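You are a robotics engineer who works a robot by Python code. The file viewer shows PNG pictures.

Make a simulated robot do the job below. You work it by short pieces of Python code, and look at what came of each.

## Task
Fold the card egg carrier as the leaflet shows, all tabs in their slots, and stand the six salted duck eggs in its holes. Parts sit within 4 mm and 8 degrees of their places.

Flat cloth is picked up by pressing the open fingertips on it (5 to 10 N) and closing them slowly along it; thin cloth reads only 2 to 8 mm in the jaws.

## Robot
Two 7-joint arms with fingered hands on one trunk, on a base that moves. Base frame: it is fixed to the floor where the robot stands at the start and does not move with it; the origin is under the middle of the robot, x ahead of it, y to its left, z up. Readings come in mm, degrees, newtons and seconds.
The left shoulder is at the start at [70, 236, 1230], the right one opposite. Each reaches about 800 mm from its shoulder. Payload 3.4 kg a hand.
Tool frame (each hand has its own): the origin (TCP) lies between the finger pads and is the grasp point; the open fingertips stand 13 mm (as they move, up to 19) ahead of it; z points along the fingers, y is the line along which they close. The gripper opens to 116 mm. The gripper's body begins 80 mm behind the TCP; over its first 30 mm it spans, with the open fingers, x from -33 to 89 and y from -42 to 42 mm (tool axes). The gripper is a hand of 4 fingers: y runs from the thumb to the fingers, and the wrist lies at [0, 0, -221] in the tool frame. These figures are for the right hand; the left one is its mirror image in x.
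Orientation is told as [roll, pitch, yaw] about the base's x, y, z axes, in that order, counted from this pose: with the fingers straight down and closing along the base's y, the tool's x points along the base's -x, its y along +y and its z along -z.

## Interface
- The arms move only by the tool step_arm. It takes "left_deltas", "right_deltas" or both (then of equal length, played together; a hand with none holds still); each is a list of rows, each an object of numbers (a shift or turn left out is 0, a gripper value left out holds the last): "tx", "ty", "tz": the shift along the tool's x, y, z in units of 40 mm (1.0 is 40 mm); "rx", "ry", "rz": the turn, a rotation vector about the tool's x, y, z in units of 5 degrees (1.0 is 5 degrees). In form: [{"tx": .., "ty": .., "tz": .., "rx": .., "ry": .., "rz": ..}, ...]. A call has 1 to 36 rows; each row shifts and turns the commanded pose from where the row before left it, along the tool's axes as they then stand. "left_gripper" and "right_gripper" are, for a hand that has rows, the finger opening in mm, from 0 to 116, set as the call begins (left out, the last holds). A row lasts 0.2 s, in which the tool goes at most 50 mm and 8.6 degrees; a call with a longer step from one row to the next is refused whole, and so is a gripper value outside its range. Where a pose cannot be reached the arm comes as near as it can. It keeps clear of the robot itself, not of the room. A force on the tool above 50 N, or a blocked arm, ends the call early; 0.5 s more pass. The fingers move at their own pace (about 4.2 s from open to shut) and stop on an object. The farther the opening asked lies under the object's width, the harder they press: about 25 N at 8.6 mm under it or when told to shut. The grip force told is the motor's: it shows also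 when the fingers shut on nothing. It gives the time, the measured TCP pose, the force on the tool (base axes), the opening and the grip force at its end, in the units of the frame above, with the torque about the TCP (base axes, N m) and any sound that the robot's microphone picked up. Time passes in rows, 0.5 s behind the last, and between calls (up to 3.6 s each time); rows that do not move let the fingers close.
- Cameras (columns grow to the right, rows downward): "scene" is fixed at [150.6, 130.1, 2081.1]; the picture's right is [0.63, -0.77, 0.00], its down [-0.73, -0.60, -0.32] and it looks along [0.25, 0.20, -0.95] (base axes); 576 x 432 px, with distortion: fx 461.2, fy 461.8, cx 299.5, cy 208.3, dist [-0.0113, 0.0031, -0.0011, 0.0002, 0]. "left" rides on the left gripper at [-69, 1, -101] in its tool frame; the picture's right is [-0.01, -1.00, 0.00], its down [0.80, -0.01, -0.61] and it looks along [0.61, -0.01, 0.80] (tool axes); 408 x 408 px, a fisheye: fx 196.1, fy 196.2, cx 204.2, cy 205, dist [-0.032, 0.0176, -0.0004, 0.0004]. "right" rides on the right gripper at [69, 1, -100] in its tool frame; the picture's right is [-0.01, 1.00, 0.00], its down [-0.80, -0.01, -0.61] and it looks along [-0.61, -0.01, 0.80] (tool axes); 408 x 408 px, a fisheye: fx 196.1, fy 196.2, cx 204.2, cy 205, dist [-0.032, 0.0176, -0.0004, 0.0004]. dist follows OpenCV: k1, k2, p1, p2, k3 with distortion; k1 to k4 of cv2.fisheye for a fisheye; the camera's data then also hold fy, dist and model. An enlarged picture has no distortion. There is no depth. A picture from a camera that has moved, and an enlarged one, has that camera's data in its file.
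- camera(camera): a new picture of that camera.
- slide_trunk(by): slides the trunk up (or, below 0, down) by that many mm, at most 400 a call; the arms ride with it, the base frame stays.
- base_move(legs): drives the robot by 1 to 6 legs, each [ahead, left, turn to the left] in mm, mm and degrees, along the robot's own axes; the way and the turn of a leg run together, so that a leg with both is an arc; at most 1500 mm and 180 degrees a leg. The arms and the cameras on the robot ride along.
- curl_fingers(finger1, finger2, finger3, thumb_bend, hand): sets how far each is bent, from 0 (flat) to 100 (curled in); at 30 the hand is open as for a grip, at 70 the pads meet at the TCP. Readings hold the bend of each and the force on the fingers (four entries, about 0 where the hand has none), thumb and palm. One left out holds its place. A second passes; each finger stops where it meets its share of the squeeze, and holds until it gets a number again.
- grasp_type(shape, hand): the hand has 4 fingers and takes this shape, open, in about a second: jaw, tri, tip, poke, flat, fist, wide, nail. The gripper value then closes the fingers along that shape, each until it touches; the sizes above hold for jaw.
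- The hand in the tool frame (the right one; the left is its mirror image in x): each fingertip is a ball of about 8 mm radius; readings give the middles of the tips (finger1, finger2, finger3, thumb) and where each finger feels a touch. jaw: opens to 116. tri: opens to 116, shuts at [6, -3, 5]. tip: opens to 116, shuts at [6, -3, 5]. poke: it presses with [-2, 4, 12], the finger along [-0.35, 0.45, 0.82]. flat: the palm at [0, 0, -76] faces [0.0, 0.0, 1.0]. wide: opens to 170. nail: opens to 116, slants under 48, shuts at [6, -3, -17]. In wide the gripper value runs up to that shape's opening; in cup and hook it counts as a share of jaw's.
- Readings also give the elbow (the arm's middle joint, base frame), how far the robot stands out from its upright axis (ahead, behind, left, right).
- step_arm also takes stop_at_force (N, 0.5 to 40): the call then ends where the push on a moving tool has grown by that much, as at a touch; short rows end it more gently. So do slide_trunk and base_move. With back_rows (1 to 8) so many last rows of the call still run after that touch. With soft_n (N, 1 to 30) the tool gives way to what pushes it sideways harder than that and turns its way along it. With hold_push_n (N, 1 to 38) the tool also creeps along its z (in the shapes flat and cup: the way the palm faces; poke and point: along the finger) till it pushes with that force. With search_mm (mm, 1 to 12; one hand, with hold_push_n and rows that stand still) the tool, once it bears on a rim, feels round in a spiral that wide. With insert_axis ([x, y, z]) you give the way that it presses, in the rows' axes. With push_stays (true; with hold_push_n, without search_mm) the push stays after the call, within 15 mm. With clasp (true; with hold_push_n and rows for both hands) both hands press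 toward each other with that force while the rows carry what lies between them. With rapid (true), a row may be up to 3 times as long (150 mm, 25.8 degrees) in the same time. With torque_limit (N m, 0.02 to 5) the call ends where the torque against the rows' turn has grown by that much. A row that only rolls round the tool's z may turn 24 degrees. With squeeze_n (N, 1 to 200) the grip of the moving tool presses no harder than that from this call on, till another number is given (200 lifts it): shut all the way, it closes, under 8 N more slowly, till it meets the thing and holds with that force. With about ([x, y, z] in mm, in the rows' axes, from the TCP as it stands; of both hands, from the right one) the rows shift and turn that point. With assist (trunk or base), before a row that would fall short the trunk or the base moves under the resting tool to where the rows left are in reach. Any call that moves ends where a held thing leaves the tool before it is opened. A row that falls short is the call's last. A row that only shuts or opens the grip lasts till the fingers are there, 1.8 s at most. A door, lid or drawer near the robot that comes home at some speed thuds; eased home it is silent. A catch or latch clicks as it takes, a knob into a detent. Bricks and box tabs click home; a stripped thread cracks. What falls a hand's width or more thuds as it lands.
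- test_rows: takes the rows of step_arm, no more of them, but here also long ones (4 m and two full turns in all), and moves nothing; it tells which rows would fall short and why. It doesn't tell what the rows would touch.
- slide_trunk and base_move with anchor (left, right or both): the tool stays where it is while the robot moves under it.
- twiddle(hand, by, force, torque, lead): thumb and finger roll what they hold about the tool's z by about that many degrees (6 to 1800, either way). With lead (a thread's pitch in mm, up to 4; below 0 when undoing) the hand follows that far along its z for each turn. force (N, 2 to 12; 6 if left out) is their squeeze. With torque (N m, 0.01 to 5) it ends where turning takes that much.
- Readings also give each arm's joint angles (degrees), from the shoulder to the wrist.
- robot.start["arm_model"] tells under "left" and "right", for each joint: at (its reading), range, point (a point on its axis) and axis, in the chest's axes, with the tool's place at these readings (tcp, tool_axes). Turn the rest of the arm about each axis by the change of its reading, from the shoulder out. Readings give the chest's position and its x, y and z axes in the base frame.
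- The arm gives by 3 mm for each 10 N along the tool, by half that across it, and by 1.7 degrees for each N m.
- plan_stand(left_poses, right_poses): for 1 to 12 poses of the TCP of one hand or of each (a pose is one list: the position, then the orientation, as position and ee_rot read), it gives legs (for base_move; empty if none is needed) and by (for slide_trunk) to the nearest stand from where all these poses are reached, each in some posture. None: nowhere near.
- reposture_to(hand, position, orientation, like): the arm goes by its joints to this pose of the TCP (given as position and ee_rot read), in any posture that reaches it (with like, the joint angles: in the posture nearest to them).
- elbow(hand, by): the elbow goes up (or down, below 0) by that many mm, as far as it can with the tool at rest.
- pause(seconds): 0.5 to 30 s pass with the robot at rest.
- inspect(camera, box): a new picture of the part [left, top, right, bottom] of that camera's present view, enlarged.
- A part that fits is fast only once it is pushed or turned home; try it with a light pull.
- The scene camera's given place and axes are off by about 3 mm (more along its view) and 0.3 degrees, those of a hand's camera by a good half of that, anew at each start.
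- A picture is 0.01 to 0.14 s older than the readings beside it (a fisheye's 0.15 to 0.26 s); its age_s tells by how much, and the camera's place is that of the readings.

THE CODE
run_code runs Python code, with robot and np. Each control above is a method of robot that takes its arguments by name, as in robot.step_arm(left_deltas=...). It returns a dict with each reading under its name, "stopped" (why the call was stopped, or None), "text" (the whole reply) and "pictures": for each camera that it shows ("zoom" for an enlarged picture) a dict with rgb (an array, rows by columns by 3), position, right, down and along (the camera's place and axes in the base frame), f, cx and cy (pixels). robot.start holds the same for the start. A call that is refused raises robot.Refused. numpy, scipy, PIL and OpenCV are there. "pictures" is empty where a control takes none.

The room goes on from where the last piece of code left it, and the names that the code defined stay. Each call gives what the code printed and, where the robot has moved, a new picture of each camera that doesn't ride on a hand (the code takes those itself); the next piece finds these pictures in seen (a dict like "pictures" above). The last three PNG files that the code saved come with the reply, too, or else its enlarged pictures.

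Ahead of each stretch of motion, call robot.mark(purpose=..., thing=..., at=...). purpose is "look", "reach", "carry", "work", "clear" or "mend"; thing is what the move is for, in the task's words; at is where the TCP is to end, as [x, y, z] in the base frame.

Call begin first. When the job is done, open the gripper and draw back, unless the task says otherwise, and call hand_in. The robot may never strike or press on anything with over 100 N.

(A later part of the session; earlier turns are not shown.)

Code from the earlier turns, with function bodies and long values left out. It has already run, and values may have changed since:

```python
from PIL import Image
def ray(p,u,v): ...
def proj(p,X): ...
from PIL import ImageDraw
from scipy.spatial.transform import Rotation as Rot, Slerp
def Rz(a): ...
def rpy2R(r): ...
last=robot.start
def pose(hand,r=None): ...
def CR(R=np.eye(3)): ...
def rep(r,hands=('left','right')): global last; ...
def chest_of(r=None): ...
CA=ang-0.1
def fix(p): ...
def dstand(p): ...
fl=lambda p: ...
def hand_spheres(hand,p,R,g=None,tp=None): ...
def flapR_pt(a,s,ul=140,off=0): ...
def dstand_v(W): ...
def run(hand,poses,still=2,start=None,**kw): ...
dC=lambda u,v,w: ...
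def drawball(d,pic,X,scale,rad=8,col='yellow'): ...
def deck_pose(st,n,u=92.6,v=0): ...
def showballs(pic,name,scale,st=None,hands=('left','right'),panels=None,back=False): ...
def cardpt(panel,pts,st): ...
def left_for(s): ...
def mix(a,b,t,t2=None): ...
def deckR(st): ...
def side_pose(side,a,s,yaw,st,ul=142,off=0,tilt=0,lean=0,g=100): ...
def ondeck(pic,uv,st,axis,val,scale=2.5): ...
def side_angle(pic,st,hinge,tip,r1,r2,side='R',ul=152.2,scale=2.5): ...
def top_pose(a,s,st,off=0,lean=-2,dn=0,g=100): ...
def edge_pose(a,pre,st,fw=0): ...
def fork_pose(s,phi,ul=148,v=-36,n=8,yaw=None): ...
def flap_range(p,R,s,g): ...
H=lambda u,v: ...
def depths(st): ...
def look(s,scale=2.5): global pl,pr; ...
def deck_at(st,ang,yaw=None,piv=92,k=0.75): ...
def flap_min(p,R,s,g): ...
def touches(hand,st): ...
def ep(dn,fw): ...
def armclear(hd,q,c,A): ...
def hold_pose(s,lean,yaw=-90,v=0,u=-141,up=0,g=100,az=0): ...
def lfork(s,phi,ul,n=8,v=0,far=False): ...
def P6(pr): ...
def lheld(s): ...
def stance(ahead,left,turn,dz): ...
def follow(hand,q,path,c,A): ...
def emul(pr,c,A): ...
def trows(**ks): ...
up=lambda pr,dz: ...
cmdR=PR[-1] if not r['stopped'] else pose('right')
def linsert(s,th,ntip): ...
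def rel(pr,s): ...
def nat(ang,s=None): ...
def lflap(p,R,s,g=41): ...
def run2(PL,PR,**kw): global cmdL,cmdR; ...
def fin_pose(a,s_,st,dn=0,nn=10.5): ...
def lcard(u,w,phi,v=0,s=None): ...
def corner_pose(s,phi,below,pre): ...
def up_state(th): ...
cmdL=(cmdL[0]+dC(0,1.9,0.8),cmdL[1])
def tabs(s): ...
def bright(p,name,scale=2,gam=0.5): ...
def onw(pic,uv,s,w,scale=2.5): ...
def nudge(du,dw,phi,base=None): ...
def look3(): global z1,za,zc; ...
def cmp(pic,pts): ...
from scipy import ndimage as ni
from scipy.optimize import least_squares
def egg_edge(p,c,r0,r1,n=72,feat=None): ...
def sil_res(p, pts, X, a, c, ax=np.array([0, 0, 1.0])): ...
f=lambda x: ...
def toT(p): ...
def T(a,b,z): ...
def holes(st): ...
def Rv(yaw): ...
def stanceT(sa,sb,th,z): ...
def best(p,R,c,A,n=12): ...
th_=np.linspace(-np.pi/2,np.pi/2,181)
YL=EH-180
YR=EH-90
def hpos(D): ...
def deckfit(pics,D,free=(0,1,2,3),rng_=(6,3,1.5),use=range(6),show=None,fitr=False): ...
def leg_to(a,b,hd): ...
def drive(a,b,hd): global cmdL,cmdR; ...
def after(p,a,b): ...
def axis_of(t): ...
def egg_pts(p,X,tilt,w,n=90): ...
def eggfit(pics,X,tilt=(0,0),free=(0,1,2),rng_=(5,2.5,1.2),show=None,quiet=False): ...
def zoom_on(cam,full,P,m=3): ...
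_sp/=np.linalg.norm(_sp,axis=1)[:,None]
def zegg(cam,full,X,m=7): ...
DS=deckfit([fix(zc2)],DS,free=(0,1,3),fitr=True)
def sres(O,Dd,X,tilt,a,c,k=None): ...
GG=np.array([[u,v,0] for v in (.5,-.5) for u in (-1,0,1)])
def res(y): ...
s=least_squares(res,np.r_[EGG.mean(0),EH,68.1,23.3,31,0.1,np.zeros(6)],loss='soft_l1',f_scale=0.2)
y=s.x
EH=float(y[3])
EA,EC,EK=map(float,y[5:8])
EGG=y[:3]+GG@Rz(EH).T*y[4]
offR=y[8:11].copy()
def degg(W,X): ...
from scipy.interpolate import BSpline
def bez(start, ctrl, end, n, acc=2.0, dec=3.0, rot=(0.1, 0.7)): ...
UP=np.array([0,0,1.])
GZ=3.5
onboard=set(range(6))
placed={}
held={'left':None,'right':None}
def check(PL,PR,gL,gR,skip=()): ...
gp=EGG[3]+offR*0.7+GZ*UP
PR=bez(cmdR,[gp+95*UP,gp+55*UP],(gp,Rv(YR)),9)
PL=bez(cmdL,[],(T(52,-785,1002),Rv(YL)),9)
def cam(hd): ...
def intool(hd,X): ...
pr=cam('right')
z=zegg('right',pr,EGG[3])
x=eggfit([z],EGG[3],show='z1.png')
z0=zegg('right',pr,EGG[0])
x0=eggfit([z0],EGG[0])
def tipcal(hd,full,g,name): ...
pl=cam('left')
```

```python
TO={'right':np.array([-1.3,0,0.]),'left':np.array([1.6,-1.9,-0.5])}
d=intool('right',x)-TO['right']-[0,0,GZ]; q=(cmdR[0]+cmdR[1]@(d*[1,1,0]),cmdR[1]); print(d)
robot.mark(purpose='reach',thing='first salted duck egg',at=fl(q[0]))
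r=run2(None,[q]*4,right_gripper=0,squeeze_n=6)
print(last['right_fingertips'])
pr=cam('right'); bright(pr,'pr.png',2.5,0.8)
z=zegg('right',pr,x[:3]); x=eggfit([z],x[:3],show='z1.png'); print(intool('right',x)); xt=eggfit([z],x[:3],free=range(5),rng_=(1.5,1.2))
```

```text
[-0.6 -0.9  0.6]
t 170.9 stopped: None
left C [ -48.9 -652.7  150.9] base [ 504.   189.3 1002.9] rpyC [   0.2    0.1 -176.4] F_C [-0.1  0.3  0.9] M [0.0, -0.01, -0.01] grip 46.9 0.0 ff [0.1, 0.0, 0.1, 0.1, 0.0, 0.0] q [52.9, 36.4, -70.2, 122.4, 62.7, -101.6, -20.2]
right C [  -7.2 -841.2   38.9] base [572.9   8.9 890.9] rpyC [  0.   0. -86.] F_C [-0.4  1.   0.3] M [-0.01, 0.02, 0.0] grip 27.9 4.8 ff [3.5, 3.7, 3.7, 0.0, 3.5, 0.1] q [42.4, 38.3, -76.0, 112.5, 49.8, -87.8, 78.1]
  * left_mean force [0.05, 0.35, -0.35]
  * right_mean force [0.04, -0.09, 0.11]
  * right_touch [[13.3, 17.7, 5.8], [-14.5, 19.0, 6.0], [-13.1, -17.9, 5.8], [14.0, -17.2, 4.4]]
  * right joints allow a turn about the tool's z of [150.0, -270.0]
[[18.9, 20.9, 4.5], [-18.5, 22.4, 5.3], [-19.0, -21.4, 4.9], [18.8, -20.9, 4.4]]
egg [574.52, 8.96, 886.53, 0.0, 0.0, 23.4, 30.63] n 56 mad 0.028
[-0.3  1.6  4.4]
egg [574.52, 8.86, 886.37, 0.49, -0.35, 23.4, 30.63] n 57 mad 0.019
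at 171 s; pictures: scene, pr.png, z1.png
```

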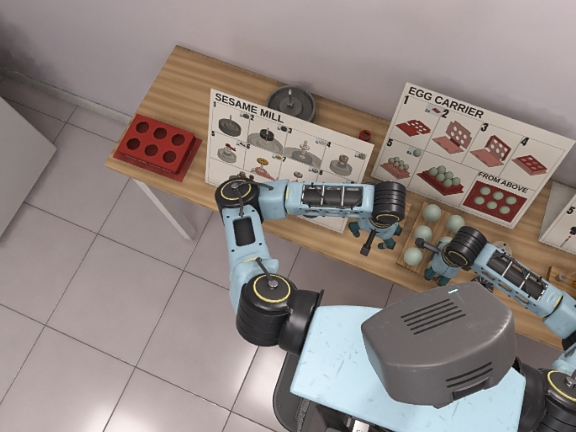

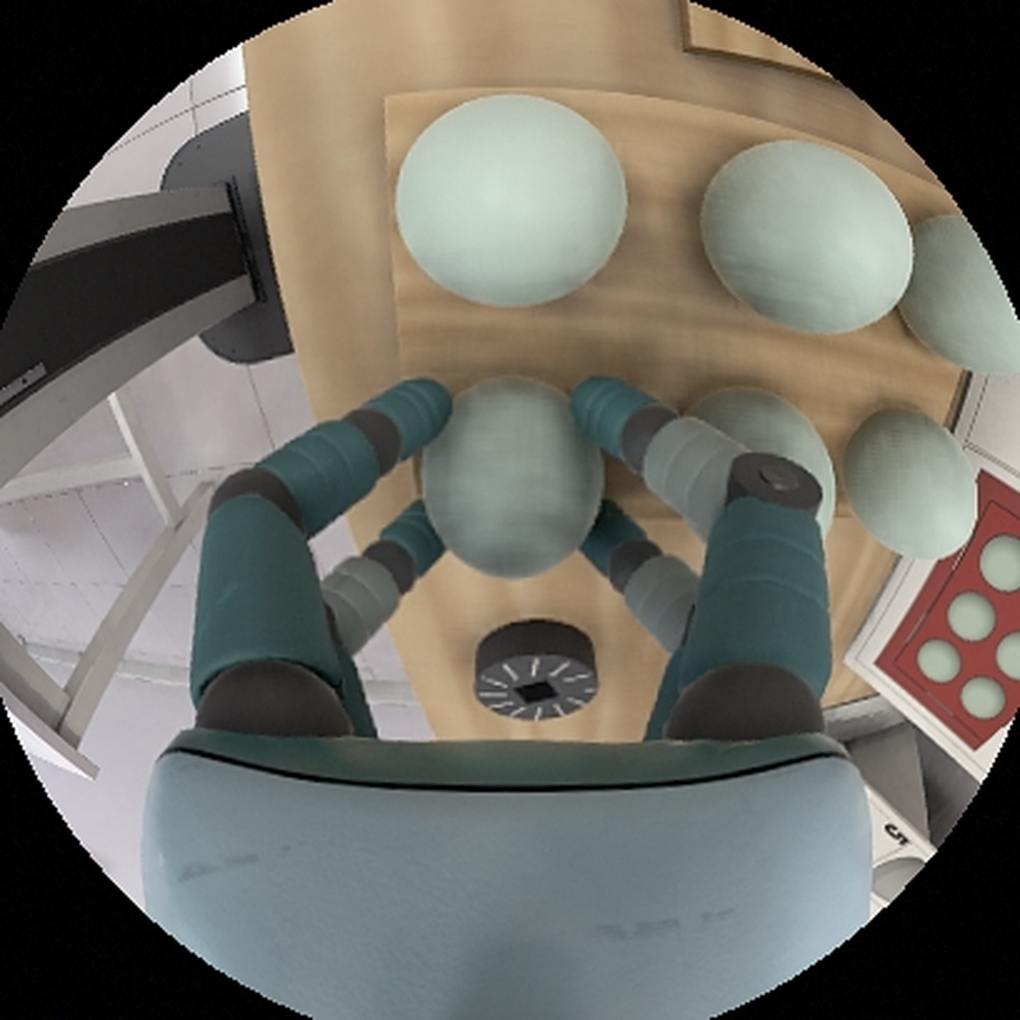

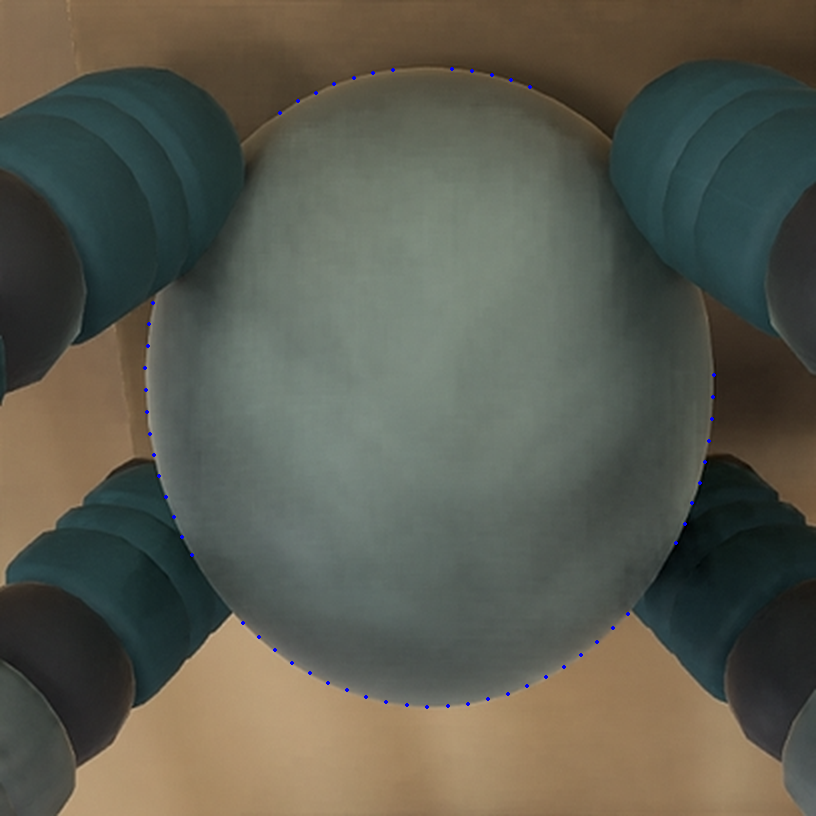

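```python
rr_=robot.camera(camera='right'); print([k for k in rr_ if k!='text'][:12]); print(rr_['text'][:400])
for hd in ('left','right'):
    p0,R0=pose(hd,robot.start); pc=robot.start['pictures'].get(hd)
    if pc is not None: print(hd,np.round(R0.T@(pc['position']-p0),2).tolist(),np.round(R0.T@np.array([pc['right'],pc['down'],pc['along']]).T,4).tolist())
    p0,R0=pose(hd); pc=cam(hd); print(hd,'now',np.round(R0.T@(pc['position']-p0),2).tolist(),np.round(R0.T@np.array([pc['right'],pc['down'],pc['along']]).T,4).tolist())
print(pr['position'],z['position'],z0['position'])
```

```text
['stopped', 'taken', 'pictures']
taken
left [-68.93, 1.18, -101.22] [[-0.0062, 0.795, 0.6066], [-1.0, -0.0048, -0.0038], [-0.0001, -0.6066, 0.795]]
left now [-68.15, -0.47, -100.62] [[-0.0085, 0.7944, 0.6073], [-0.9999, -0.0055, -0.0067], [-0.002, -0.6074, 0.7943]]
right [67.0, 0.38, -100.0] [[-0.0094, -0.7941, -0.6076], [0.9999, -0.0071, -0.006], [0.0004, -0.6076, 0.7942]]
right now [68.17, 1.47, -101.0] [[-0.0095, -0.7945, -0.6071], [1.0, -0.0087, -0.0041], [-0.0021, -0.6072, 0.7945]]
[559.7  75.8 991.9] [559.7  75.8 991.9] [560.6  74.6 990.6]
at 171 s; pictures: none, as the robot has not moved
```

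```python
EXT={'left':(np.array([-69,1,-101.]),Rot.from_matrix([[-0.0073,0.7947,0.607],[-1,-0.0052,-0.0052],[-0.001,-0.607,0.7947]]).as_matrix()),
     'right':(np.array([69,1,-100.]),Rot.from_matrix([[-0.0095,-0.7943,-0.6074],[1,-0.0079,-0.005],[-0.0008,-0.6074,0.7943]]).as_matrix())}
def cmd(hd): return cmdL if hd=='left' else cmdR
def mount(pic,hd,ps=None):
    p,R=ps or cmd(hd); q=dict(pic); q['position']=p+R@EXT[hd][0]; M=R@EXT[hd][1]; q['right'],q['down'],q['along']=M.T; return q
def cam(hd): 
    p=robot.camera(camera=hd)['pictures'][hd]; return fix(p) if hd=='scene' else mount(p,hd)
_zoom_on=zoom_on
def zoom_on(c_,full,P,m=3):
    z=_zoom_on(c_,full,P,m); return fix(z) if c_=='scene' else mount(z,c_)
def intool(hd,X): p,R=cmd(hd); return R.T@(np.asarray(X)[:3]-p)
def conv(hd,pic,X):
    M=np.array([pic['right'],pic['down'],pic['along']]); return EXT[hd][0]+EXT[hd][1]@(M@(X-pic['position']))
TO['right']=conv('right',z0,np.array([574.1,8.9,890.3])+CR(Rz(-86))@[-1.3,0,0])
TO['left']=conv('left',pl,np.array([503.9,189.2,1003.])+Rz(CA)@rpy2R([0.2,0.1,-176.4])@[1.6,-1.9,-0.5])
print(TO)
def inhand(hd,show=None,full=None):
    full=full or cam(hd); p,R=cmd(hd); X=p+R@(TO[hd]+[0,0,GZ] if held[hd] is None else held[hd]); z=zegg(hd,full,X)
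    x=eggfit([z],X,quiet=True); xt=eggfit([z],x[:3],free=range(5),rng_=(1.5,1.2),show=show)
    print(hd,'egg in tool',np.round(intool(hd,x),2).tolist(),np.round(intool(hd,xt),2).tolist(),'tilt',xt[3:5]); return x,xt
x,xt=inhand('right'); held['right']=intool('right',x); onboard.discard(3)
pr=cam('right'); pl=cam('left')
xr=eggfit([zegg('right',pr,EGG[0])],EGG[0]); xl=eggfit([zegg('left',pl,EGG[0])],EGG[0],show='z1.png'); print(EGG[0], xr[:3]-cmdR[1]@TO['right'], xl[:3]-cmdL[1]@TO['left'])
```

```text
{'right': array([0.6, 0.1, 0.3]), 'left': array([ 0.7, -0.2, -0.9])}
egg [573.37, 9.39, 884.55, 0.67, -0.37, 23.4, 30.63] n 65 mad 0.018
right egg in tool [0.49, 0.97, 5.37] [0.39, 0.93, 5.52] tilt [ 0.7 -0.4]
egg [559.4, 75.65, 884.14, 0.0, 0.0, 23.4, 30.63] n 90 mad 0.016
egg [558.62, 78.02, 886.92, 0.0, 0.0, 23.4, 30.63] n 74 mad 0.035
[558.4  75.9 887.1] [559.4  75.  884.4] [558.   77.6 886. ]
at 171 s; pictures: z1.png
```

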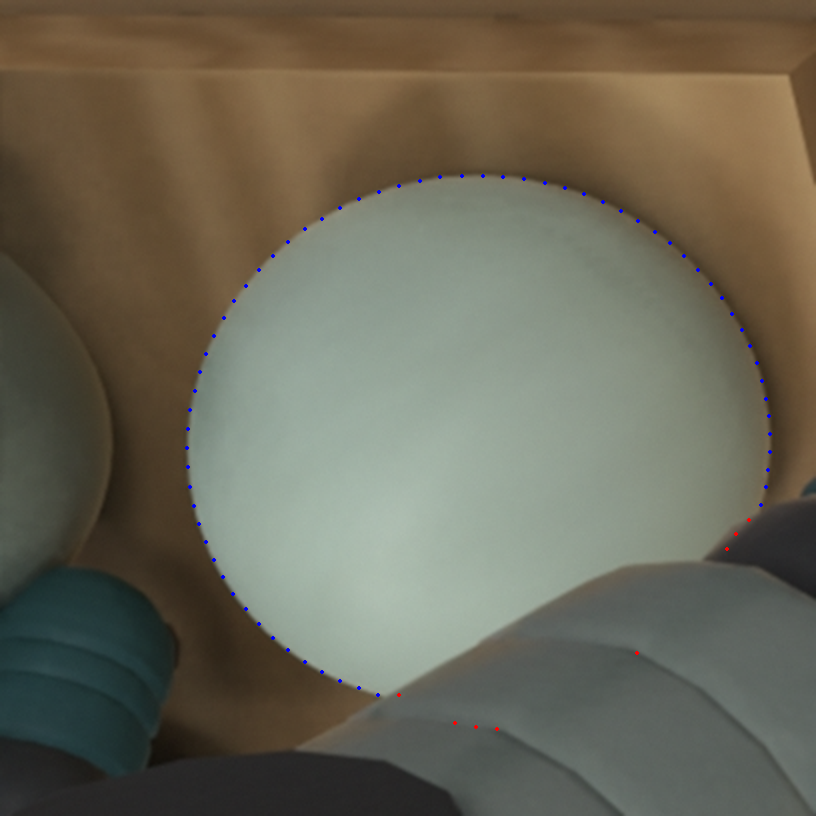

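```python
gp=xl[:3]-Rv(YL)@TO['left']+GZ*UP
PR=bez(cmdR,[cmdR[0]+45*UP,cmdR[0]+85*UP],(T(45,-1098,995),Rv(YR)),9,acc=2.5,dec=2); PR+=[PR[-1]]*3
PL=[cmdL]*3+bez(cmdL,[gp+105*UP,gp+55*UP],(gp,Rv(YL)),9)
check(PL,PR,48,30)
```

```text
left margin 15.4 err 0.0 stand 61 arm 175 {'e0': 4.2} steps [ 0.   0.   0.   7.6 22.9 30.6 30.5 30.3 30.3 25.4 15.3  5.1]
right margin 9.3 err 0.0 stand 180 arm 290 {'e4': 12.3} steps [ 5.3 15.8 26.3 26.2 26.3 26.4 26.4 19.8  6.6  0.   0.   0. ]
hands [56, 49, 49, 58, 63, 66, 67, 67, 57, 46, 42, 41]
at 171 s; pictures: none, as the robot has not moved
```

```python
PL=[cmdL]*3+bez(cmdL,[gp+108*UP,gp+75*UP],(gp,Rv(YL)),9)
check(PL,PR,48,30)
robot.mark(purpose='reach',thing='second salted duck egg',at=fl(gp))
r=run2(PL,PR)
pl=cam('left'); bright(pl,'pl.png',2.5,0.8)
x,xt=inhand('right','z2.png'); held['right']=intool('right',x)
x,xt=inhand('left','z1.png',pl)
```

```text
left margin 15.4 err 0.0 stand 61 arm 175 {'e0': 4.2} steps [ 0.   0.   0.   7.9 23.6 31.4 31.4 31.  31.2 26.2 15.7  5.2]
right margin 9.3 err 0.0 stand 180 arm 290 {'e4': 12.3} steps [ 5.3 15.8 26.3 26.2 26.3 26.4 26.4 19.8  6.6  0.   0.   0. ]
hands [56, 49, 49, 58, 61, 63, 64, 63, 57, 46, 42, 41]
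t 174.5 stopped: None
left C [ -12.1 -771.7   37.9] base [557.9  77.  889.9] rpyC [   0.2    0.1 -176.4] F_C [-0.2 -0.3  0.7] M [0.0, 0.0, 0.02] grip 46.9 0.1 ff [0.0, 0.0, 0.1, 0.1, 0.0, 0.0] q [49.0, 10.2, -82.6, 90.6, 49.6, -89.2, -20.2]
right C [ -10.3 -962.2  141.7] base [ 587.6 -111.2  993.7] rpyC [  0.   0. -86.] F_C [ 0.2  0.8 -1.3] M [0.01, -0.02, 0.01] grip 27.9 5.7 ff [4.7, 4.9, 4.7, 0.0, 4.7, 0.0] q [42.8, 67.9, -61.7, 135.3, 66.8, -90.0, 70.9]
  * right_touch [[14.6, 16.7, 4.7], [-14.1, 18.2, 4.7], [-13.7, -17.0, 5.3], [15.1, -16.1, 5.4]]
  * left joints allow a turn about the tool's z of [160.0, -200.0]
  * right joints allow a turn about the tool's z of [100.0, -240.0]
egg [587.18, -108.22, 989.71, 0.21, -0.83, 23.4, 30.63] n 73 mad 0.042
right egg in tool [0.59, 0.65, 5.02] [0.41, 0.66, 5.29] tilt [ 0.2 -0.8]
egg [558.94, 76.07, 887.6, 0.64, 0.08, 23.4, 30.63] n 82 mad 0.026
left egg in tool [0.47, 1.73, 1.72] [0.58, 1.73, 1.89] tilt [0.6 0.1]
at 174 s; pictures: scene, pl.png, z2.png, z1.png
```

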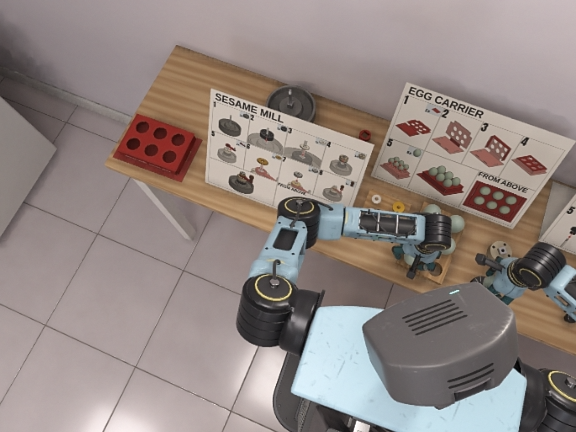

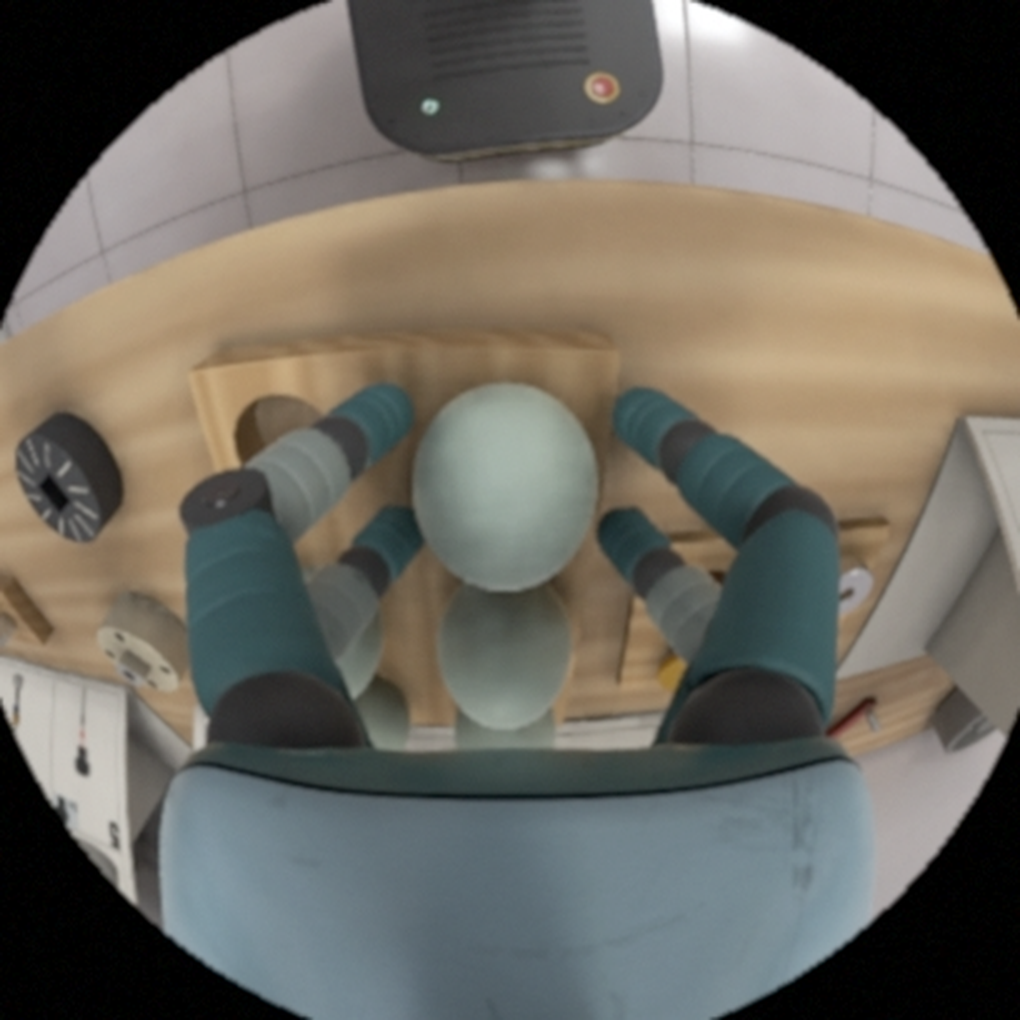

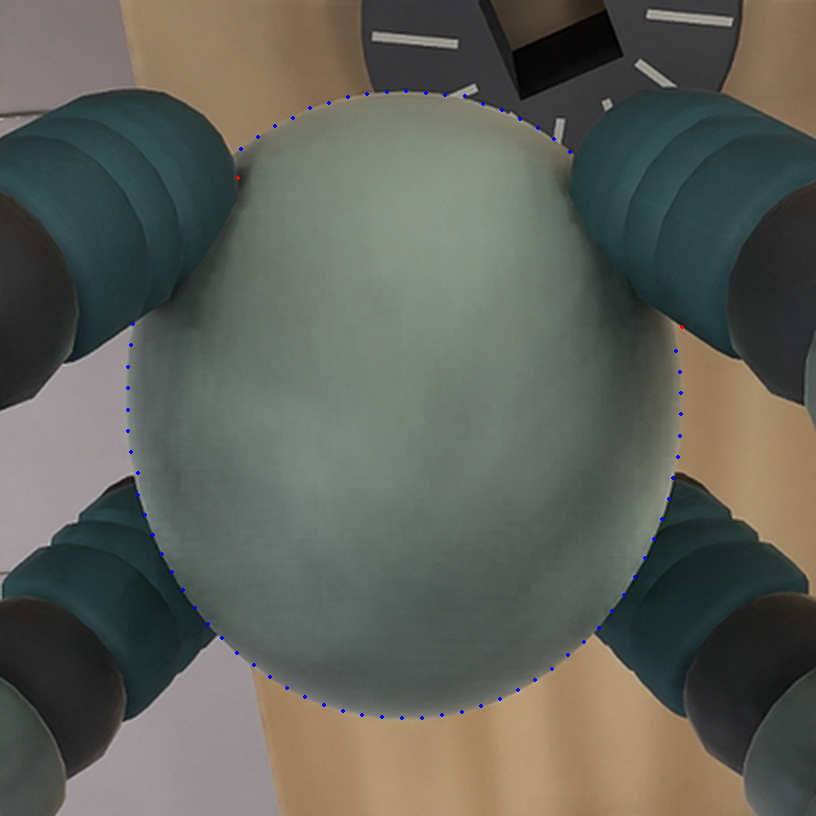

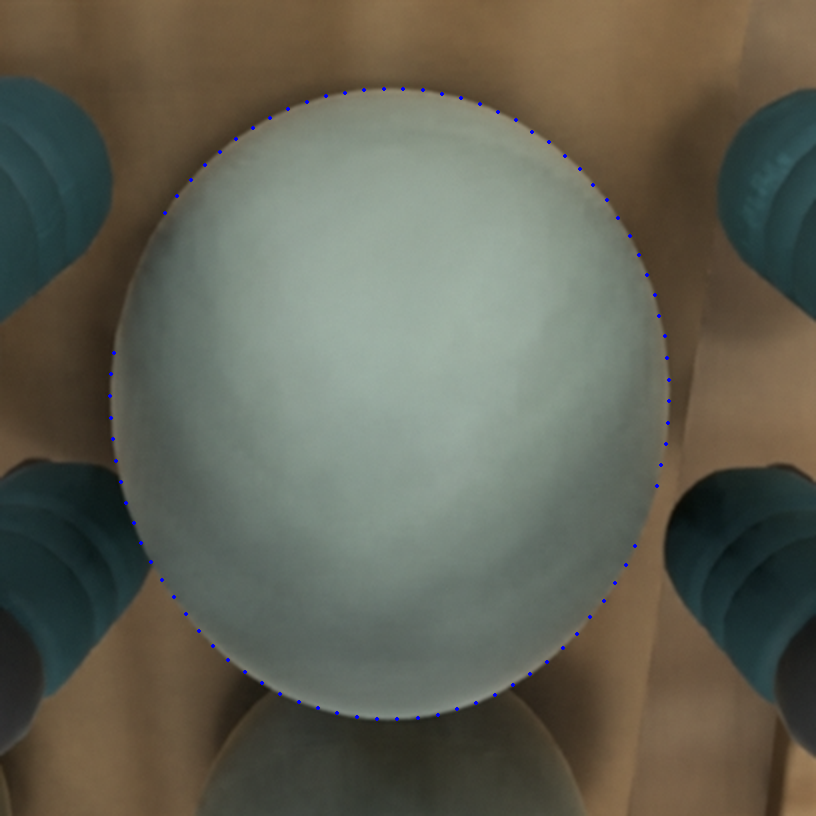

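```python
GZ=4.5
def grip(hd,x,i,name,gz=None):
    d=intool(hd,x)-TO[hd]-[0,0,gz or GZ]; p,R=cmd(hd); q=(p+R@d,R); print('corr',d)
    assert np.linalg.norm(d)<5
    robot.mark(purpose='reach',thing=name,at=fl(q[0]))
    r=run2(*(([q]*4,None) if hd=='left' else (None,[q]*4)),**{hd+'_gripper':0},squeeze_n=6)
    x,xt=inhand(hd,'z1.png'); held[hd]=intool(hd,x); onboard.discard(i)
    ff=r[hd+'_finger forces']; return min(ff[0],ff[1],ff[2],ff[4])>1.5 and np.hypot(*xt[3:5])<4
ok=grip('left',x,0,'second salted duck egg'); print(ok)
PL=bez(cmdL,[cmdL[0]+45*UP,cmdL[0]+75*UP],(T(50,-885,990),Rv(YL)),6,acc=2.5,dec=1.5)
check(PL,None,30,30)
```

```text
corr [-0.2  2.  -1.8]
t 175.8 stopped: None
left C [ -12.1 -774.6   37.9] base [558.3  74.1 889.9] rpyC [   0.2    0.1 -176.4] F_C [-0.6 -0.8  0.3] M [0.01, 0.0, -0.01] grip 27.2 4.3 ff [4.3, 3.9, 3.2, 0.0, 4.9, 0.1] q [49.1, 9.8, -82.6, 90.4, 49.6, -89.4, -20.1]
right C [ -10.1 -962.3  141.6] base [ 587.8 -111.3  993.6] rpyC [  0.   0. -86.] F_C [-0.2  0.1  0. ] M [0.0, 0.0, 0.0] grip 27.9 5.9 ff [4.7, 4.9, 4.7, 0.2, 4.8, 0.0] q [42.8, 67.9, -61.7, 135.3, 66.8, -90.0, 70.9]
  * left_mean force [-0.3, -0.08, -0.09]
  * left_touch [[-13.8, 17.7, 4.9], [14.7, 19.1, 4.8], [14.4, -18.3, 5.1], [-13.7, -17.2, 4.9]]
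  * right_mean force [-0.04, 0.21, -0.88]
  * right_touch [[14.5, 17.8, 5.4], [-14.0, 18.5, 5.2], [-13.9, -18.0, 4.9], [14.9, -15.7, 5.7]]
  * left joints allow a turn about the tool's z of [160.0, -200.0]
egg [558.97, 74.87, 887.99, 0.77, 0.5, 23.4, 30.63] n 72 mad 0.012
left egg in tool [0.42, 0.9, 3.12] [0.57, 0.93, 3.34] tilt [0.8 0.5]
True
left margin 17.6 err 0.0 stand 131 arm 179 {} steps [ 5.3 16.  26.7 26.6 26.5  8.9]
right margin 9.0 err 0.0 stand 314 arm 425 {} steps [0. 0. 0. 0. 0. 0.]
hands [40, 44, 56, 64, 75, 80]
at 176 s; pictures: scene, z1.png
```

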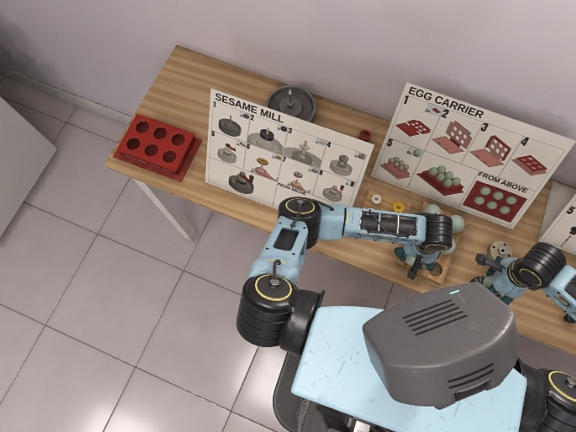

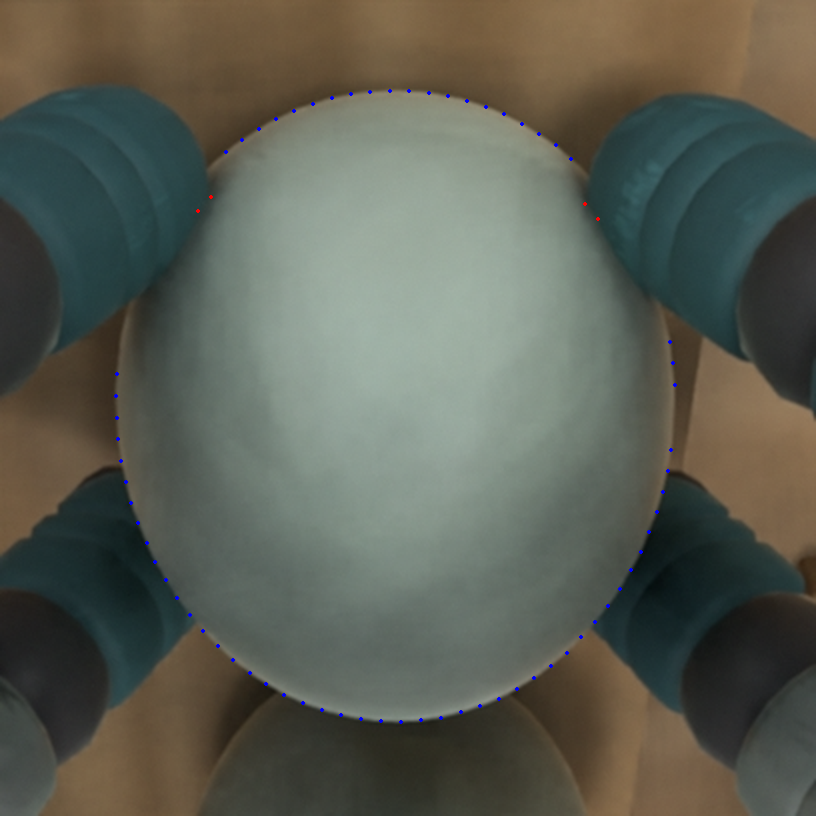

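```python
def drive(a,b,hd=20.3):
    global cmdL,cmdR
    x0,y0,h0=last['robot x, y, heading']; c,A=chest_of(); w=999
    for t in np.linspace(0,1,21):
        dd=(T(a,b,0)-[x0,y0,0])*t
        for k in ('left','right'):
            W,rad,_=hand_spheres(k,cmd(k)[0]+dd,cmd(k)[1],last[k+'_grip_width']); w=min(w,min(dstand(x)-r for x,r in zip(W,rad)),dstand(cmd(k)[0]+dd-5*UP)-28,armclear(k,last[k+'_joint angles'],c+dd,A)[0]-80)
    print('stand clearance',round(w)); assert w>42
    r=robot.base_move(legs=[leg_to(a,b,hd)]); rep(r); x,y,h1=r['robot x, y, heading']; Q=Rz(h1-h0)
    cmdL,cmdR=[(Q@(p-[x0,y0,0])+[x,y,0],Q@R) for p,R in (cmdL,cmdR)]
    print('robot',toT([x,y,0]),h1,'L',toT(cmdL[0]),'R',toT(cmdR[0])); return r
robot.mark(purpose='carry',thing='two salted duck eggs',at=fl(PL[-1][0]))
r=run2(PL,None)
assert r['stopped'] is None and r['left_grip_width']>24
robot.mark(purpose='carry',thing='two salted duck eggs',at=after(cmdL[0],-299,-160))
r=drive(-299,-160)
pl=cam('left'); pr=cam('right'); bright(pl,'pl.png',2.5,0.8); bright(pr,'pr.png',2.5,0.8)
for hd in ('left','right'):
    x,xt=inhand(hd); held[hd]=intool(hd,x)
```

```text
t 177.4 stopped: None
left C [ -36.1 -750.5  138. ] base [531.   94.4 990. ] rpyC [  -0.2    0.2 -176.2] F_C [ 0.   0.2 -0.8] M [0.02, 0.02, -0.02] grip 27.3 6.1 ff [5.0, 4.7, 4.6, 0.0, 5.1, 0.1] q [55.8, 16.5, -77.3, 109.3, 59.1, -101.9, -12.4]
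right C [ -10.5 -961.9  141.7] base [ 587.3 -111.   993.7] rpyC [  0.   0. -86.] F_C [ 0.2 -0.6 -0.4] M [0.05, 0.03, 0.0] grip 27.5 6.1 ff [4.6, 5.1, 5.9, 0.0, 5.5, 0.0] q [42.7, 67.9, -61.8, 135.3, 66.7, -89.9, 70.9]
  * left_touch [[-13.7, 17.6, 5.3], [14.3, 17.9, 5.2], [13.7, -17.9, 4.8], [-14.4, -17.0, 4.5]]
  * right_touch [[13.4, 17.3, 5.3], [-14.8, 17.7, 5.1], [-15.4, -17.8, 4.6], [13.4, -17.7, 5.3]]
  * left joints allow a turn about the tool's z of [160.0, -190.0]
stand clearance 48
t 182.3 stopped: None
left C [-145.8  -19.2  137.6] base [315.4 801.8 989.6] rpyC [  -0.5   -0.1 -176.4] F_C [-0.5 -0.  -0.6] M [0.01, 0.0, 0.02] grip 27.4 5.4 ff [5.4, 5.2, 4.9, 0.0, 5.4, 0.0] q [55.9, 16.4, -77.3, 109.1, 59.2, -102.0, -12.4]
right C [-120.1 -230.9  141.2] base [371.8 596.1 993.2] rpyC [  0.    0.  -86.1] F_C [ 0.7  0.7 -0.9] M [-0.04, 0.01, 0.0] grip 27.5 5.5 ff [4.6, 5.2, 5.9, 0.1, 5.4, 0.0] q [42.6, 68.0, -61.8, 135.3, 66.6, -89.9, 70.9]
  * left_touch [[-13.5, 17.6, 5.1], [14.0, 17.8, 5.0], [14.4, -17.8, 4.9], [-15.2, -16.8, 5.5]]
  * right_touch [[13.2, 16.9, 4.6], [-13.8, 18.0, 5.1], [-14.6, -17.8, 5.0], [14.1, -17.3, 4.3]]
robot [-296.5 -158.6    0. ] 20.1 L [  50.1 -148.2  990. ] R [  44.7 -361.2  995. ]
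egg [319.21, 802.37, 987.22, 0.56, 0.51, 23.4, 30.63] n 59 mad 0.018
left egg in tool [0.44, 0.12, 2.56] [0.59, 0.17, 2.78] tilt [0.6 0.5]
egg [375.12, 597.24, 989.7, -0.46, -0.94, 23.4, 30.63] n 68 mad 0.033
right egg in tool [0.39, 0.49, 5.09] [0.26, 0.53, 5.3] tilt [-0.5 -0.9]
at 182 s; pictures: scene, pl.png, pr.png
```

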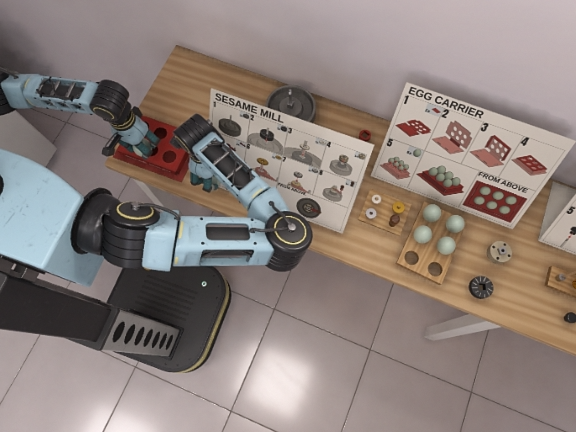

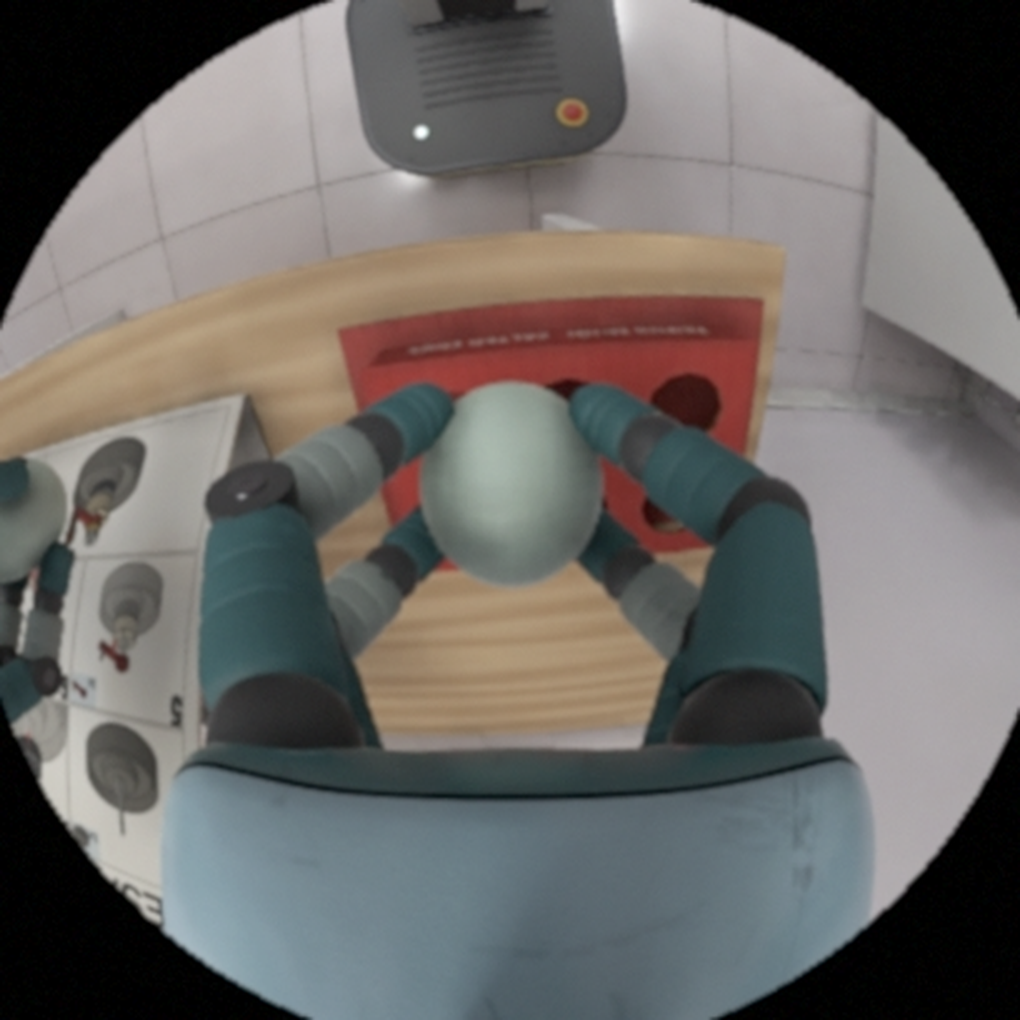

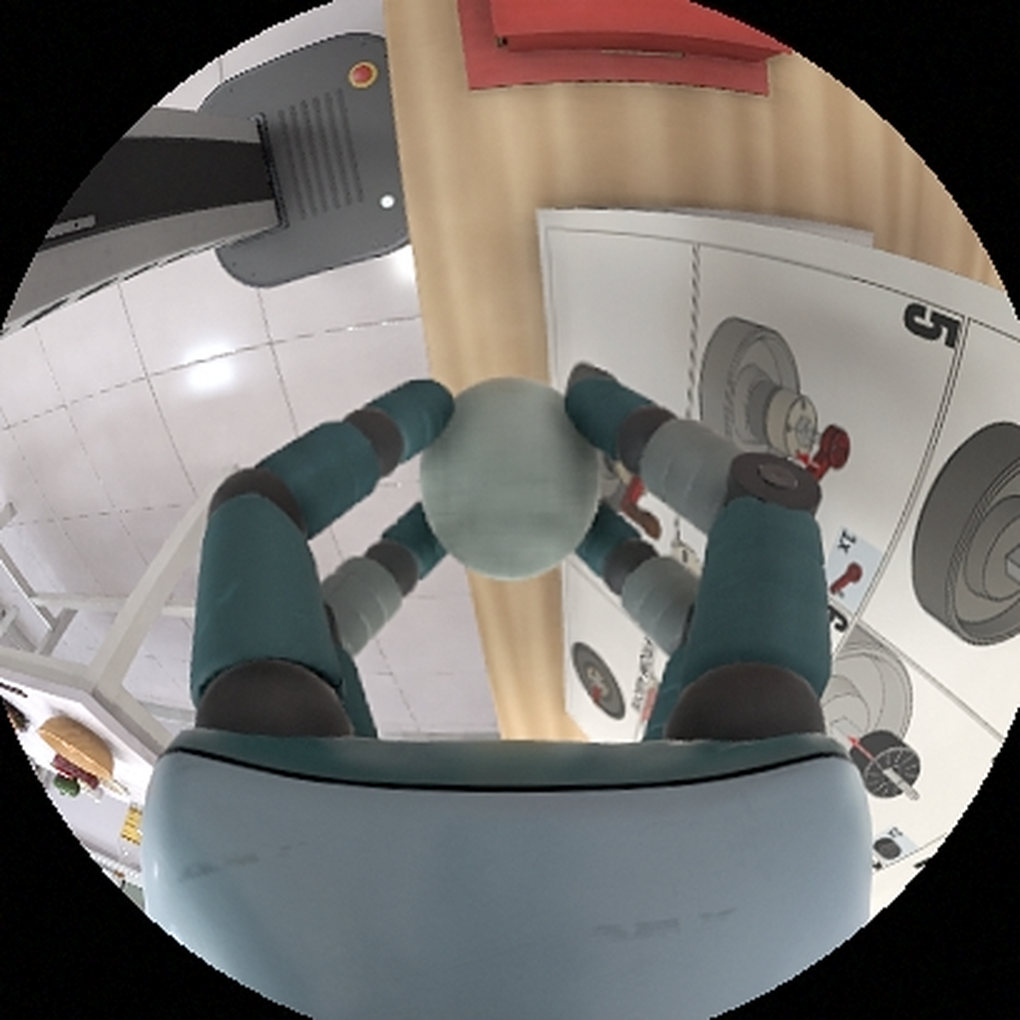

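```python
SEAT=18.4; DK=DS.copy()
def seatpose(hd,D,i,R,up=0): return (hpos(D)[i]+(SEAT+up)*UP-R@held[hd],R)
e=seatpose('left',DK,0,Rv(DK[3]-180),12)
PL=bez(cmdL,[e[0]+65*UP,e[0]+35*UP],e,8)
PR=bez(cmdR,[],(T(52,-258,990),Rv(DK[3]-90)),8)
check(PL,PR,28,28)
robot.mark(purpose='carry',thing='salted duck egg to the rear left hole',at=fl(e[0]-12*UP))
r=run2(PL,PR)
pl=cam('left'); bright(pl,'pl.png',2.5,0.8)
x,xt=inhand('left',None,pl); held['left']=intool('left',x)
def zhole(c_,full,D,i,m=26): return zoom_on(c_,full,hpos(D)[i]+_sp*[m,m,0],0)
zs=[zhole('left',pl,DK,i) for i in (3,4,5,1,2)]
Dl=deckfit(zs,DK,fitr=True,show='z1.png')
print('egg-seat',x[:3]-hpos(Dl)[0]-SEAT*UP)
```

```text
left margin 15.8 err 0.0 stand 121 arm 238 {} steps [ 7.6 22.7 30.2 30.2 30.  24.8 15.1  5. ]
right margin 9.6 err 0.0 stand 46 arm 189 {} steps [ 4.7 14.1 18.8 18.8 18.8 15.7  9.4  3.1]
hands [81, 84, 88, 95, 104, 99, 88, 84]
t 185.3 stopped: None
left C [-70.7  82.8  62.6] base [374.7 913.6 914.6] rpyC [  -0.5    0.  -170.2] F_C [-0.2 -0.6 -0.8] M [0.0, -0.01, 0.01] grip 27.6 5.8 ff [5.3, 4.6, 4.5, 0.0, 5.3, 0.0] q [52.9, 26.0, -75.6, 93.1, 56.6, -88.8, -28.6]
right C [-129.9 -125.9  135.1] base [346.7 698.5 987.1] rpyC [  0.2   0.2 -80. ] F_C [-0.8 -0.2 -0.5] M [0.05, 0.03, 0.0] grip 27.5 5.4 ff [4.7, 5.1, 6.0, 0.0, 5.3, 0.0] q [46.8, 43.3, -67.8, 127.3, 59.8, -99.9, 76.9]
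  * left_touch [[-14.9, 18.1, 4.6], [14.2, 17.0, 5.4], [13.9, -17.6, 5.7], [-14.9, -16.3, 4.8]]
  * right_touch [[13.9, 18.3, 4.6], [-14.5, 18.0, 5.2], [-14.6, -18.7, 5.6], [13.7, -17.4, 5.2]]
  * left joints allow a turn about the tool's z of [150.0, -240.0]
  * right joints allow a turn about the tool's z of [100.0, -260.0]
egg [378.6, 912.59, 912.01, -0.75, 0.74, 23.4, 30.63] n 67 mad 0.031
left egg in tool [0.54, 0.12, 2.5] [0.44, 0.17, 2.38] tilt [-0.8  0.7]
deck [372.89, 845.62, 884.01, 18.33] n 154 mad 0.09 ('ri', np.float64(19.63))
egg-seat [-3.5  2.8  9.5]
at 185 s; pictures: scene, pl.png, z1.png
```

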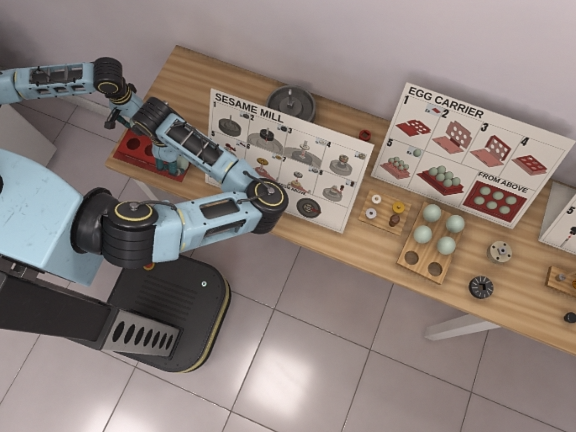

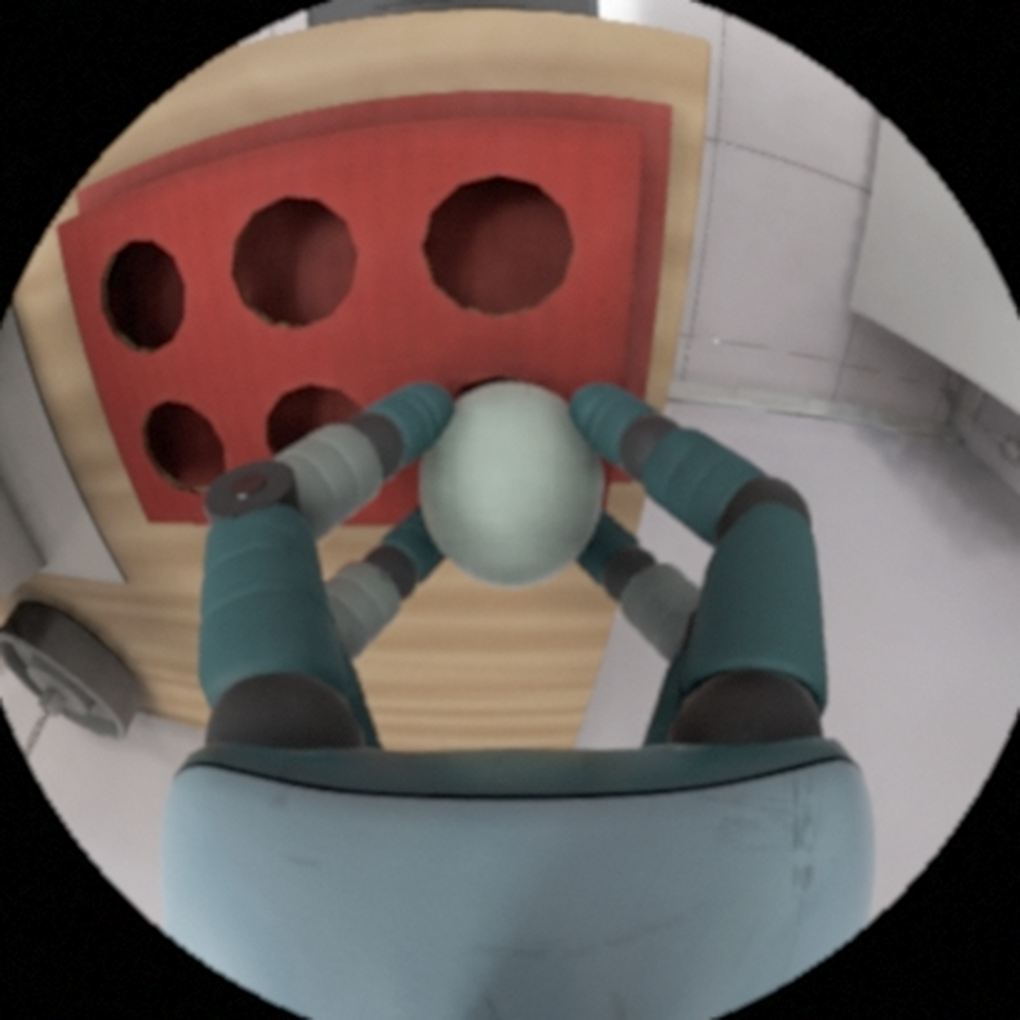

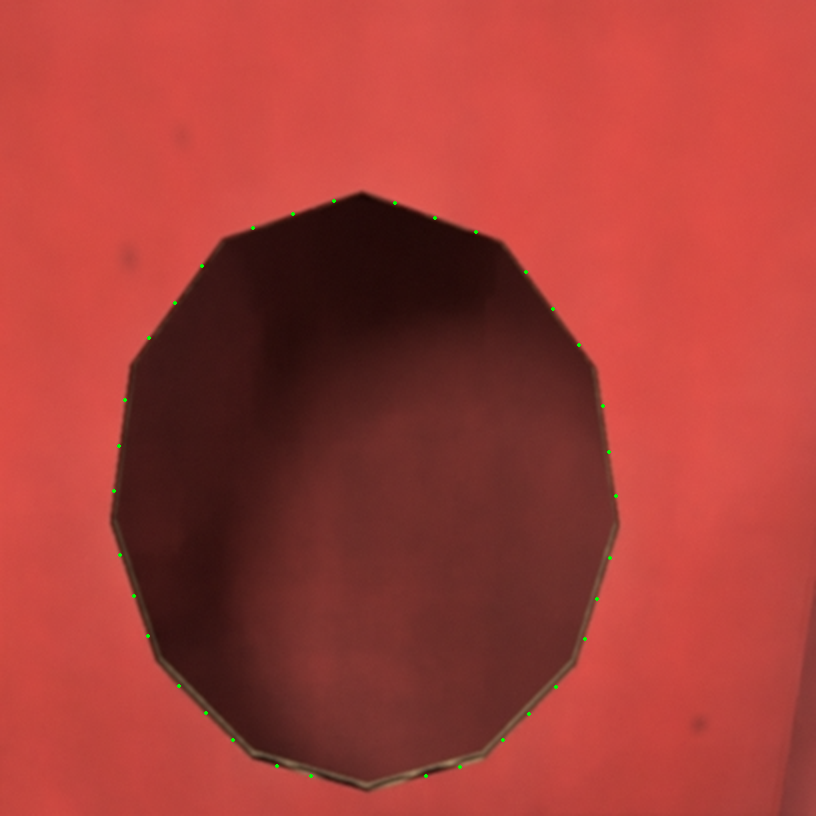

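```python
def lower(hd,D,i,extra=0.3,R=None,still=1):
    p,R0=cmd(hd); R=R0 if R is None else R; e=seatpose(hd,D,i,R,-extra); d=e[0]-p; print('move',d)
    P=[(p+d*[a,a,b],R) for a,b in ((0.75,0.35),(1,0.72),(1,1))]+[e]*still
    return run2(*((P,None) if hd=='left' else (None,P)))
r=lower('left',Dl,0,still=2)
pl=cam('left')
x,xt=inhand('left',None,pl)
zs=[zhole('left',pl,Dl,i) for i in (3,4,5,2)]
Dl=deckfit(zs,Dl,fitr=True)
print('egg-seat',x[:3]-hpos(Dl)[0]-SEAT*UP)
```

```text
move [ 3.5 -2.8 -9.8]
t 186.9 stopped: None
left C [-68.3  77.2  51.4] base [377.9 908.5 903.4] rpyC [  -0.5    0.  -170.2] F_C [-0.4  0.8 -0.7] M [-0.01, 0.0, 0.01] grip 27.6 6.1 ff [5.5, 4.8, 4.8, 0.0, 5.3, 0.0] q [52.4, 24.5, -76.2, 90.8, 55.8, -87.6, -29.1]
right C [-129.8 -126.2  135.5] base [346.9 698.3 987.5] rpyC [  0.2   0.2 -80. ] F_C [-0.  -0.3 -0.8] M [-0.02, 0.0, 0.0] grip 27.4 5.3 ff [4.1, 5.2, 5.7, 0.1, 5.3, 0.1] q [46.8, 43.3, -67.7, 127.3, 59.8, -100.0, 76.8]
  * left_mean force [0.22, 0.05, -0.58]
  * left_touch [[-15.5, 17.6, 5.4], [13.8, 17.8, 5.2], [14.0, -17.9, 4.7], [-15.1, -16.9, 5.2]]
  * right_mean force [0.1, 0.36, -0.73]
  * right_touch [[13.6, 17.3, 5.1], [-14.1, 18.6, 5.7], [-15.5, -18.4, 4.1], [13.5, -16.9, 4.8]]
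  * left joints allow a turn about the tool's z of [150.0, -240.0]
egg [382.18, 909.88, 902.08, -0.49, 1.02, 23.4, 30.63] n 55 mad 0.024
left egg in tool [0.51, 0.07, 2.53] [0.5, 0.14, 2.53] tilt [-0.5  1. ]
deck [373.26, 846.23, 884.08, 18.08] n 147 mad 0.09 ('ri', np.float64(19.62))
egg-seat [-0.7 -0.5 -0.4]
at 187 s; pictures: scene, 580_zoom.png, 581_zoom.png, 582_zoom.png
```

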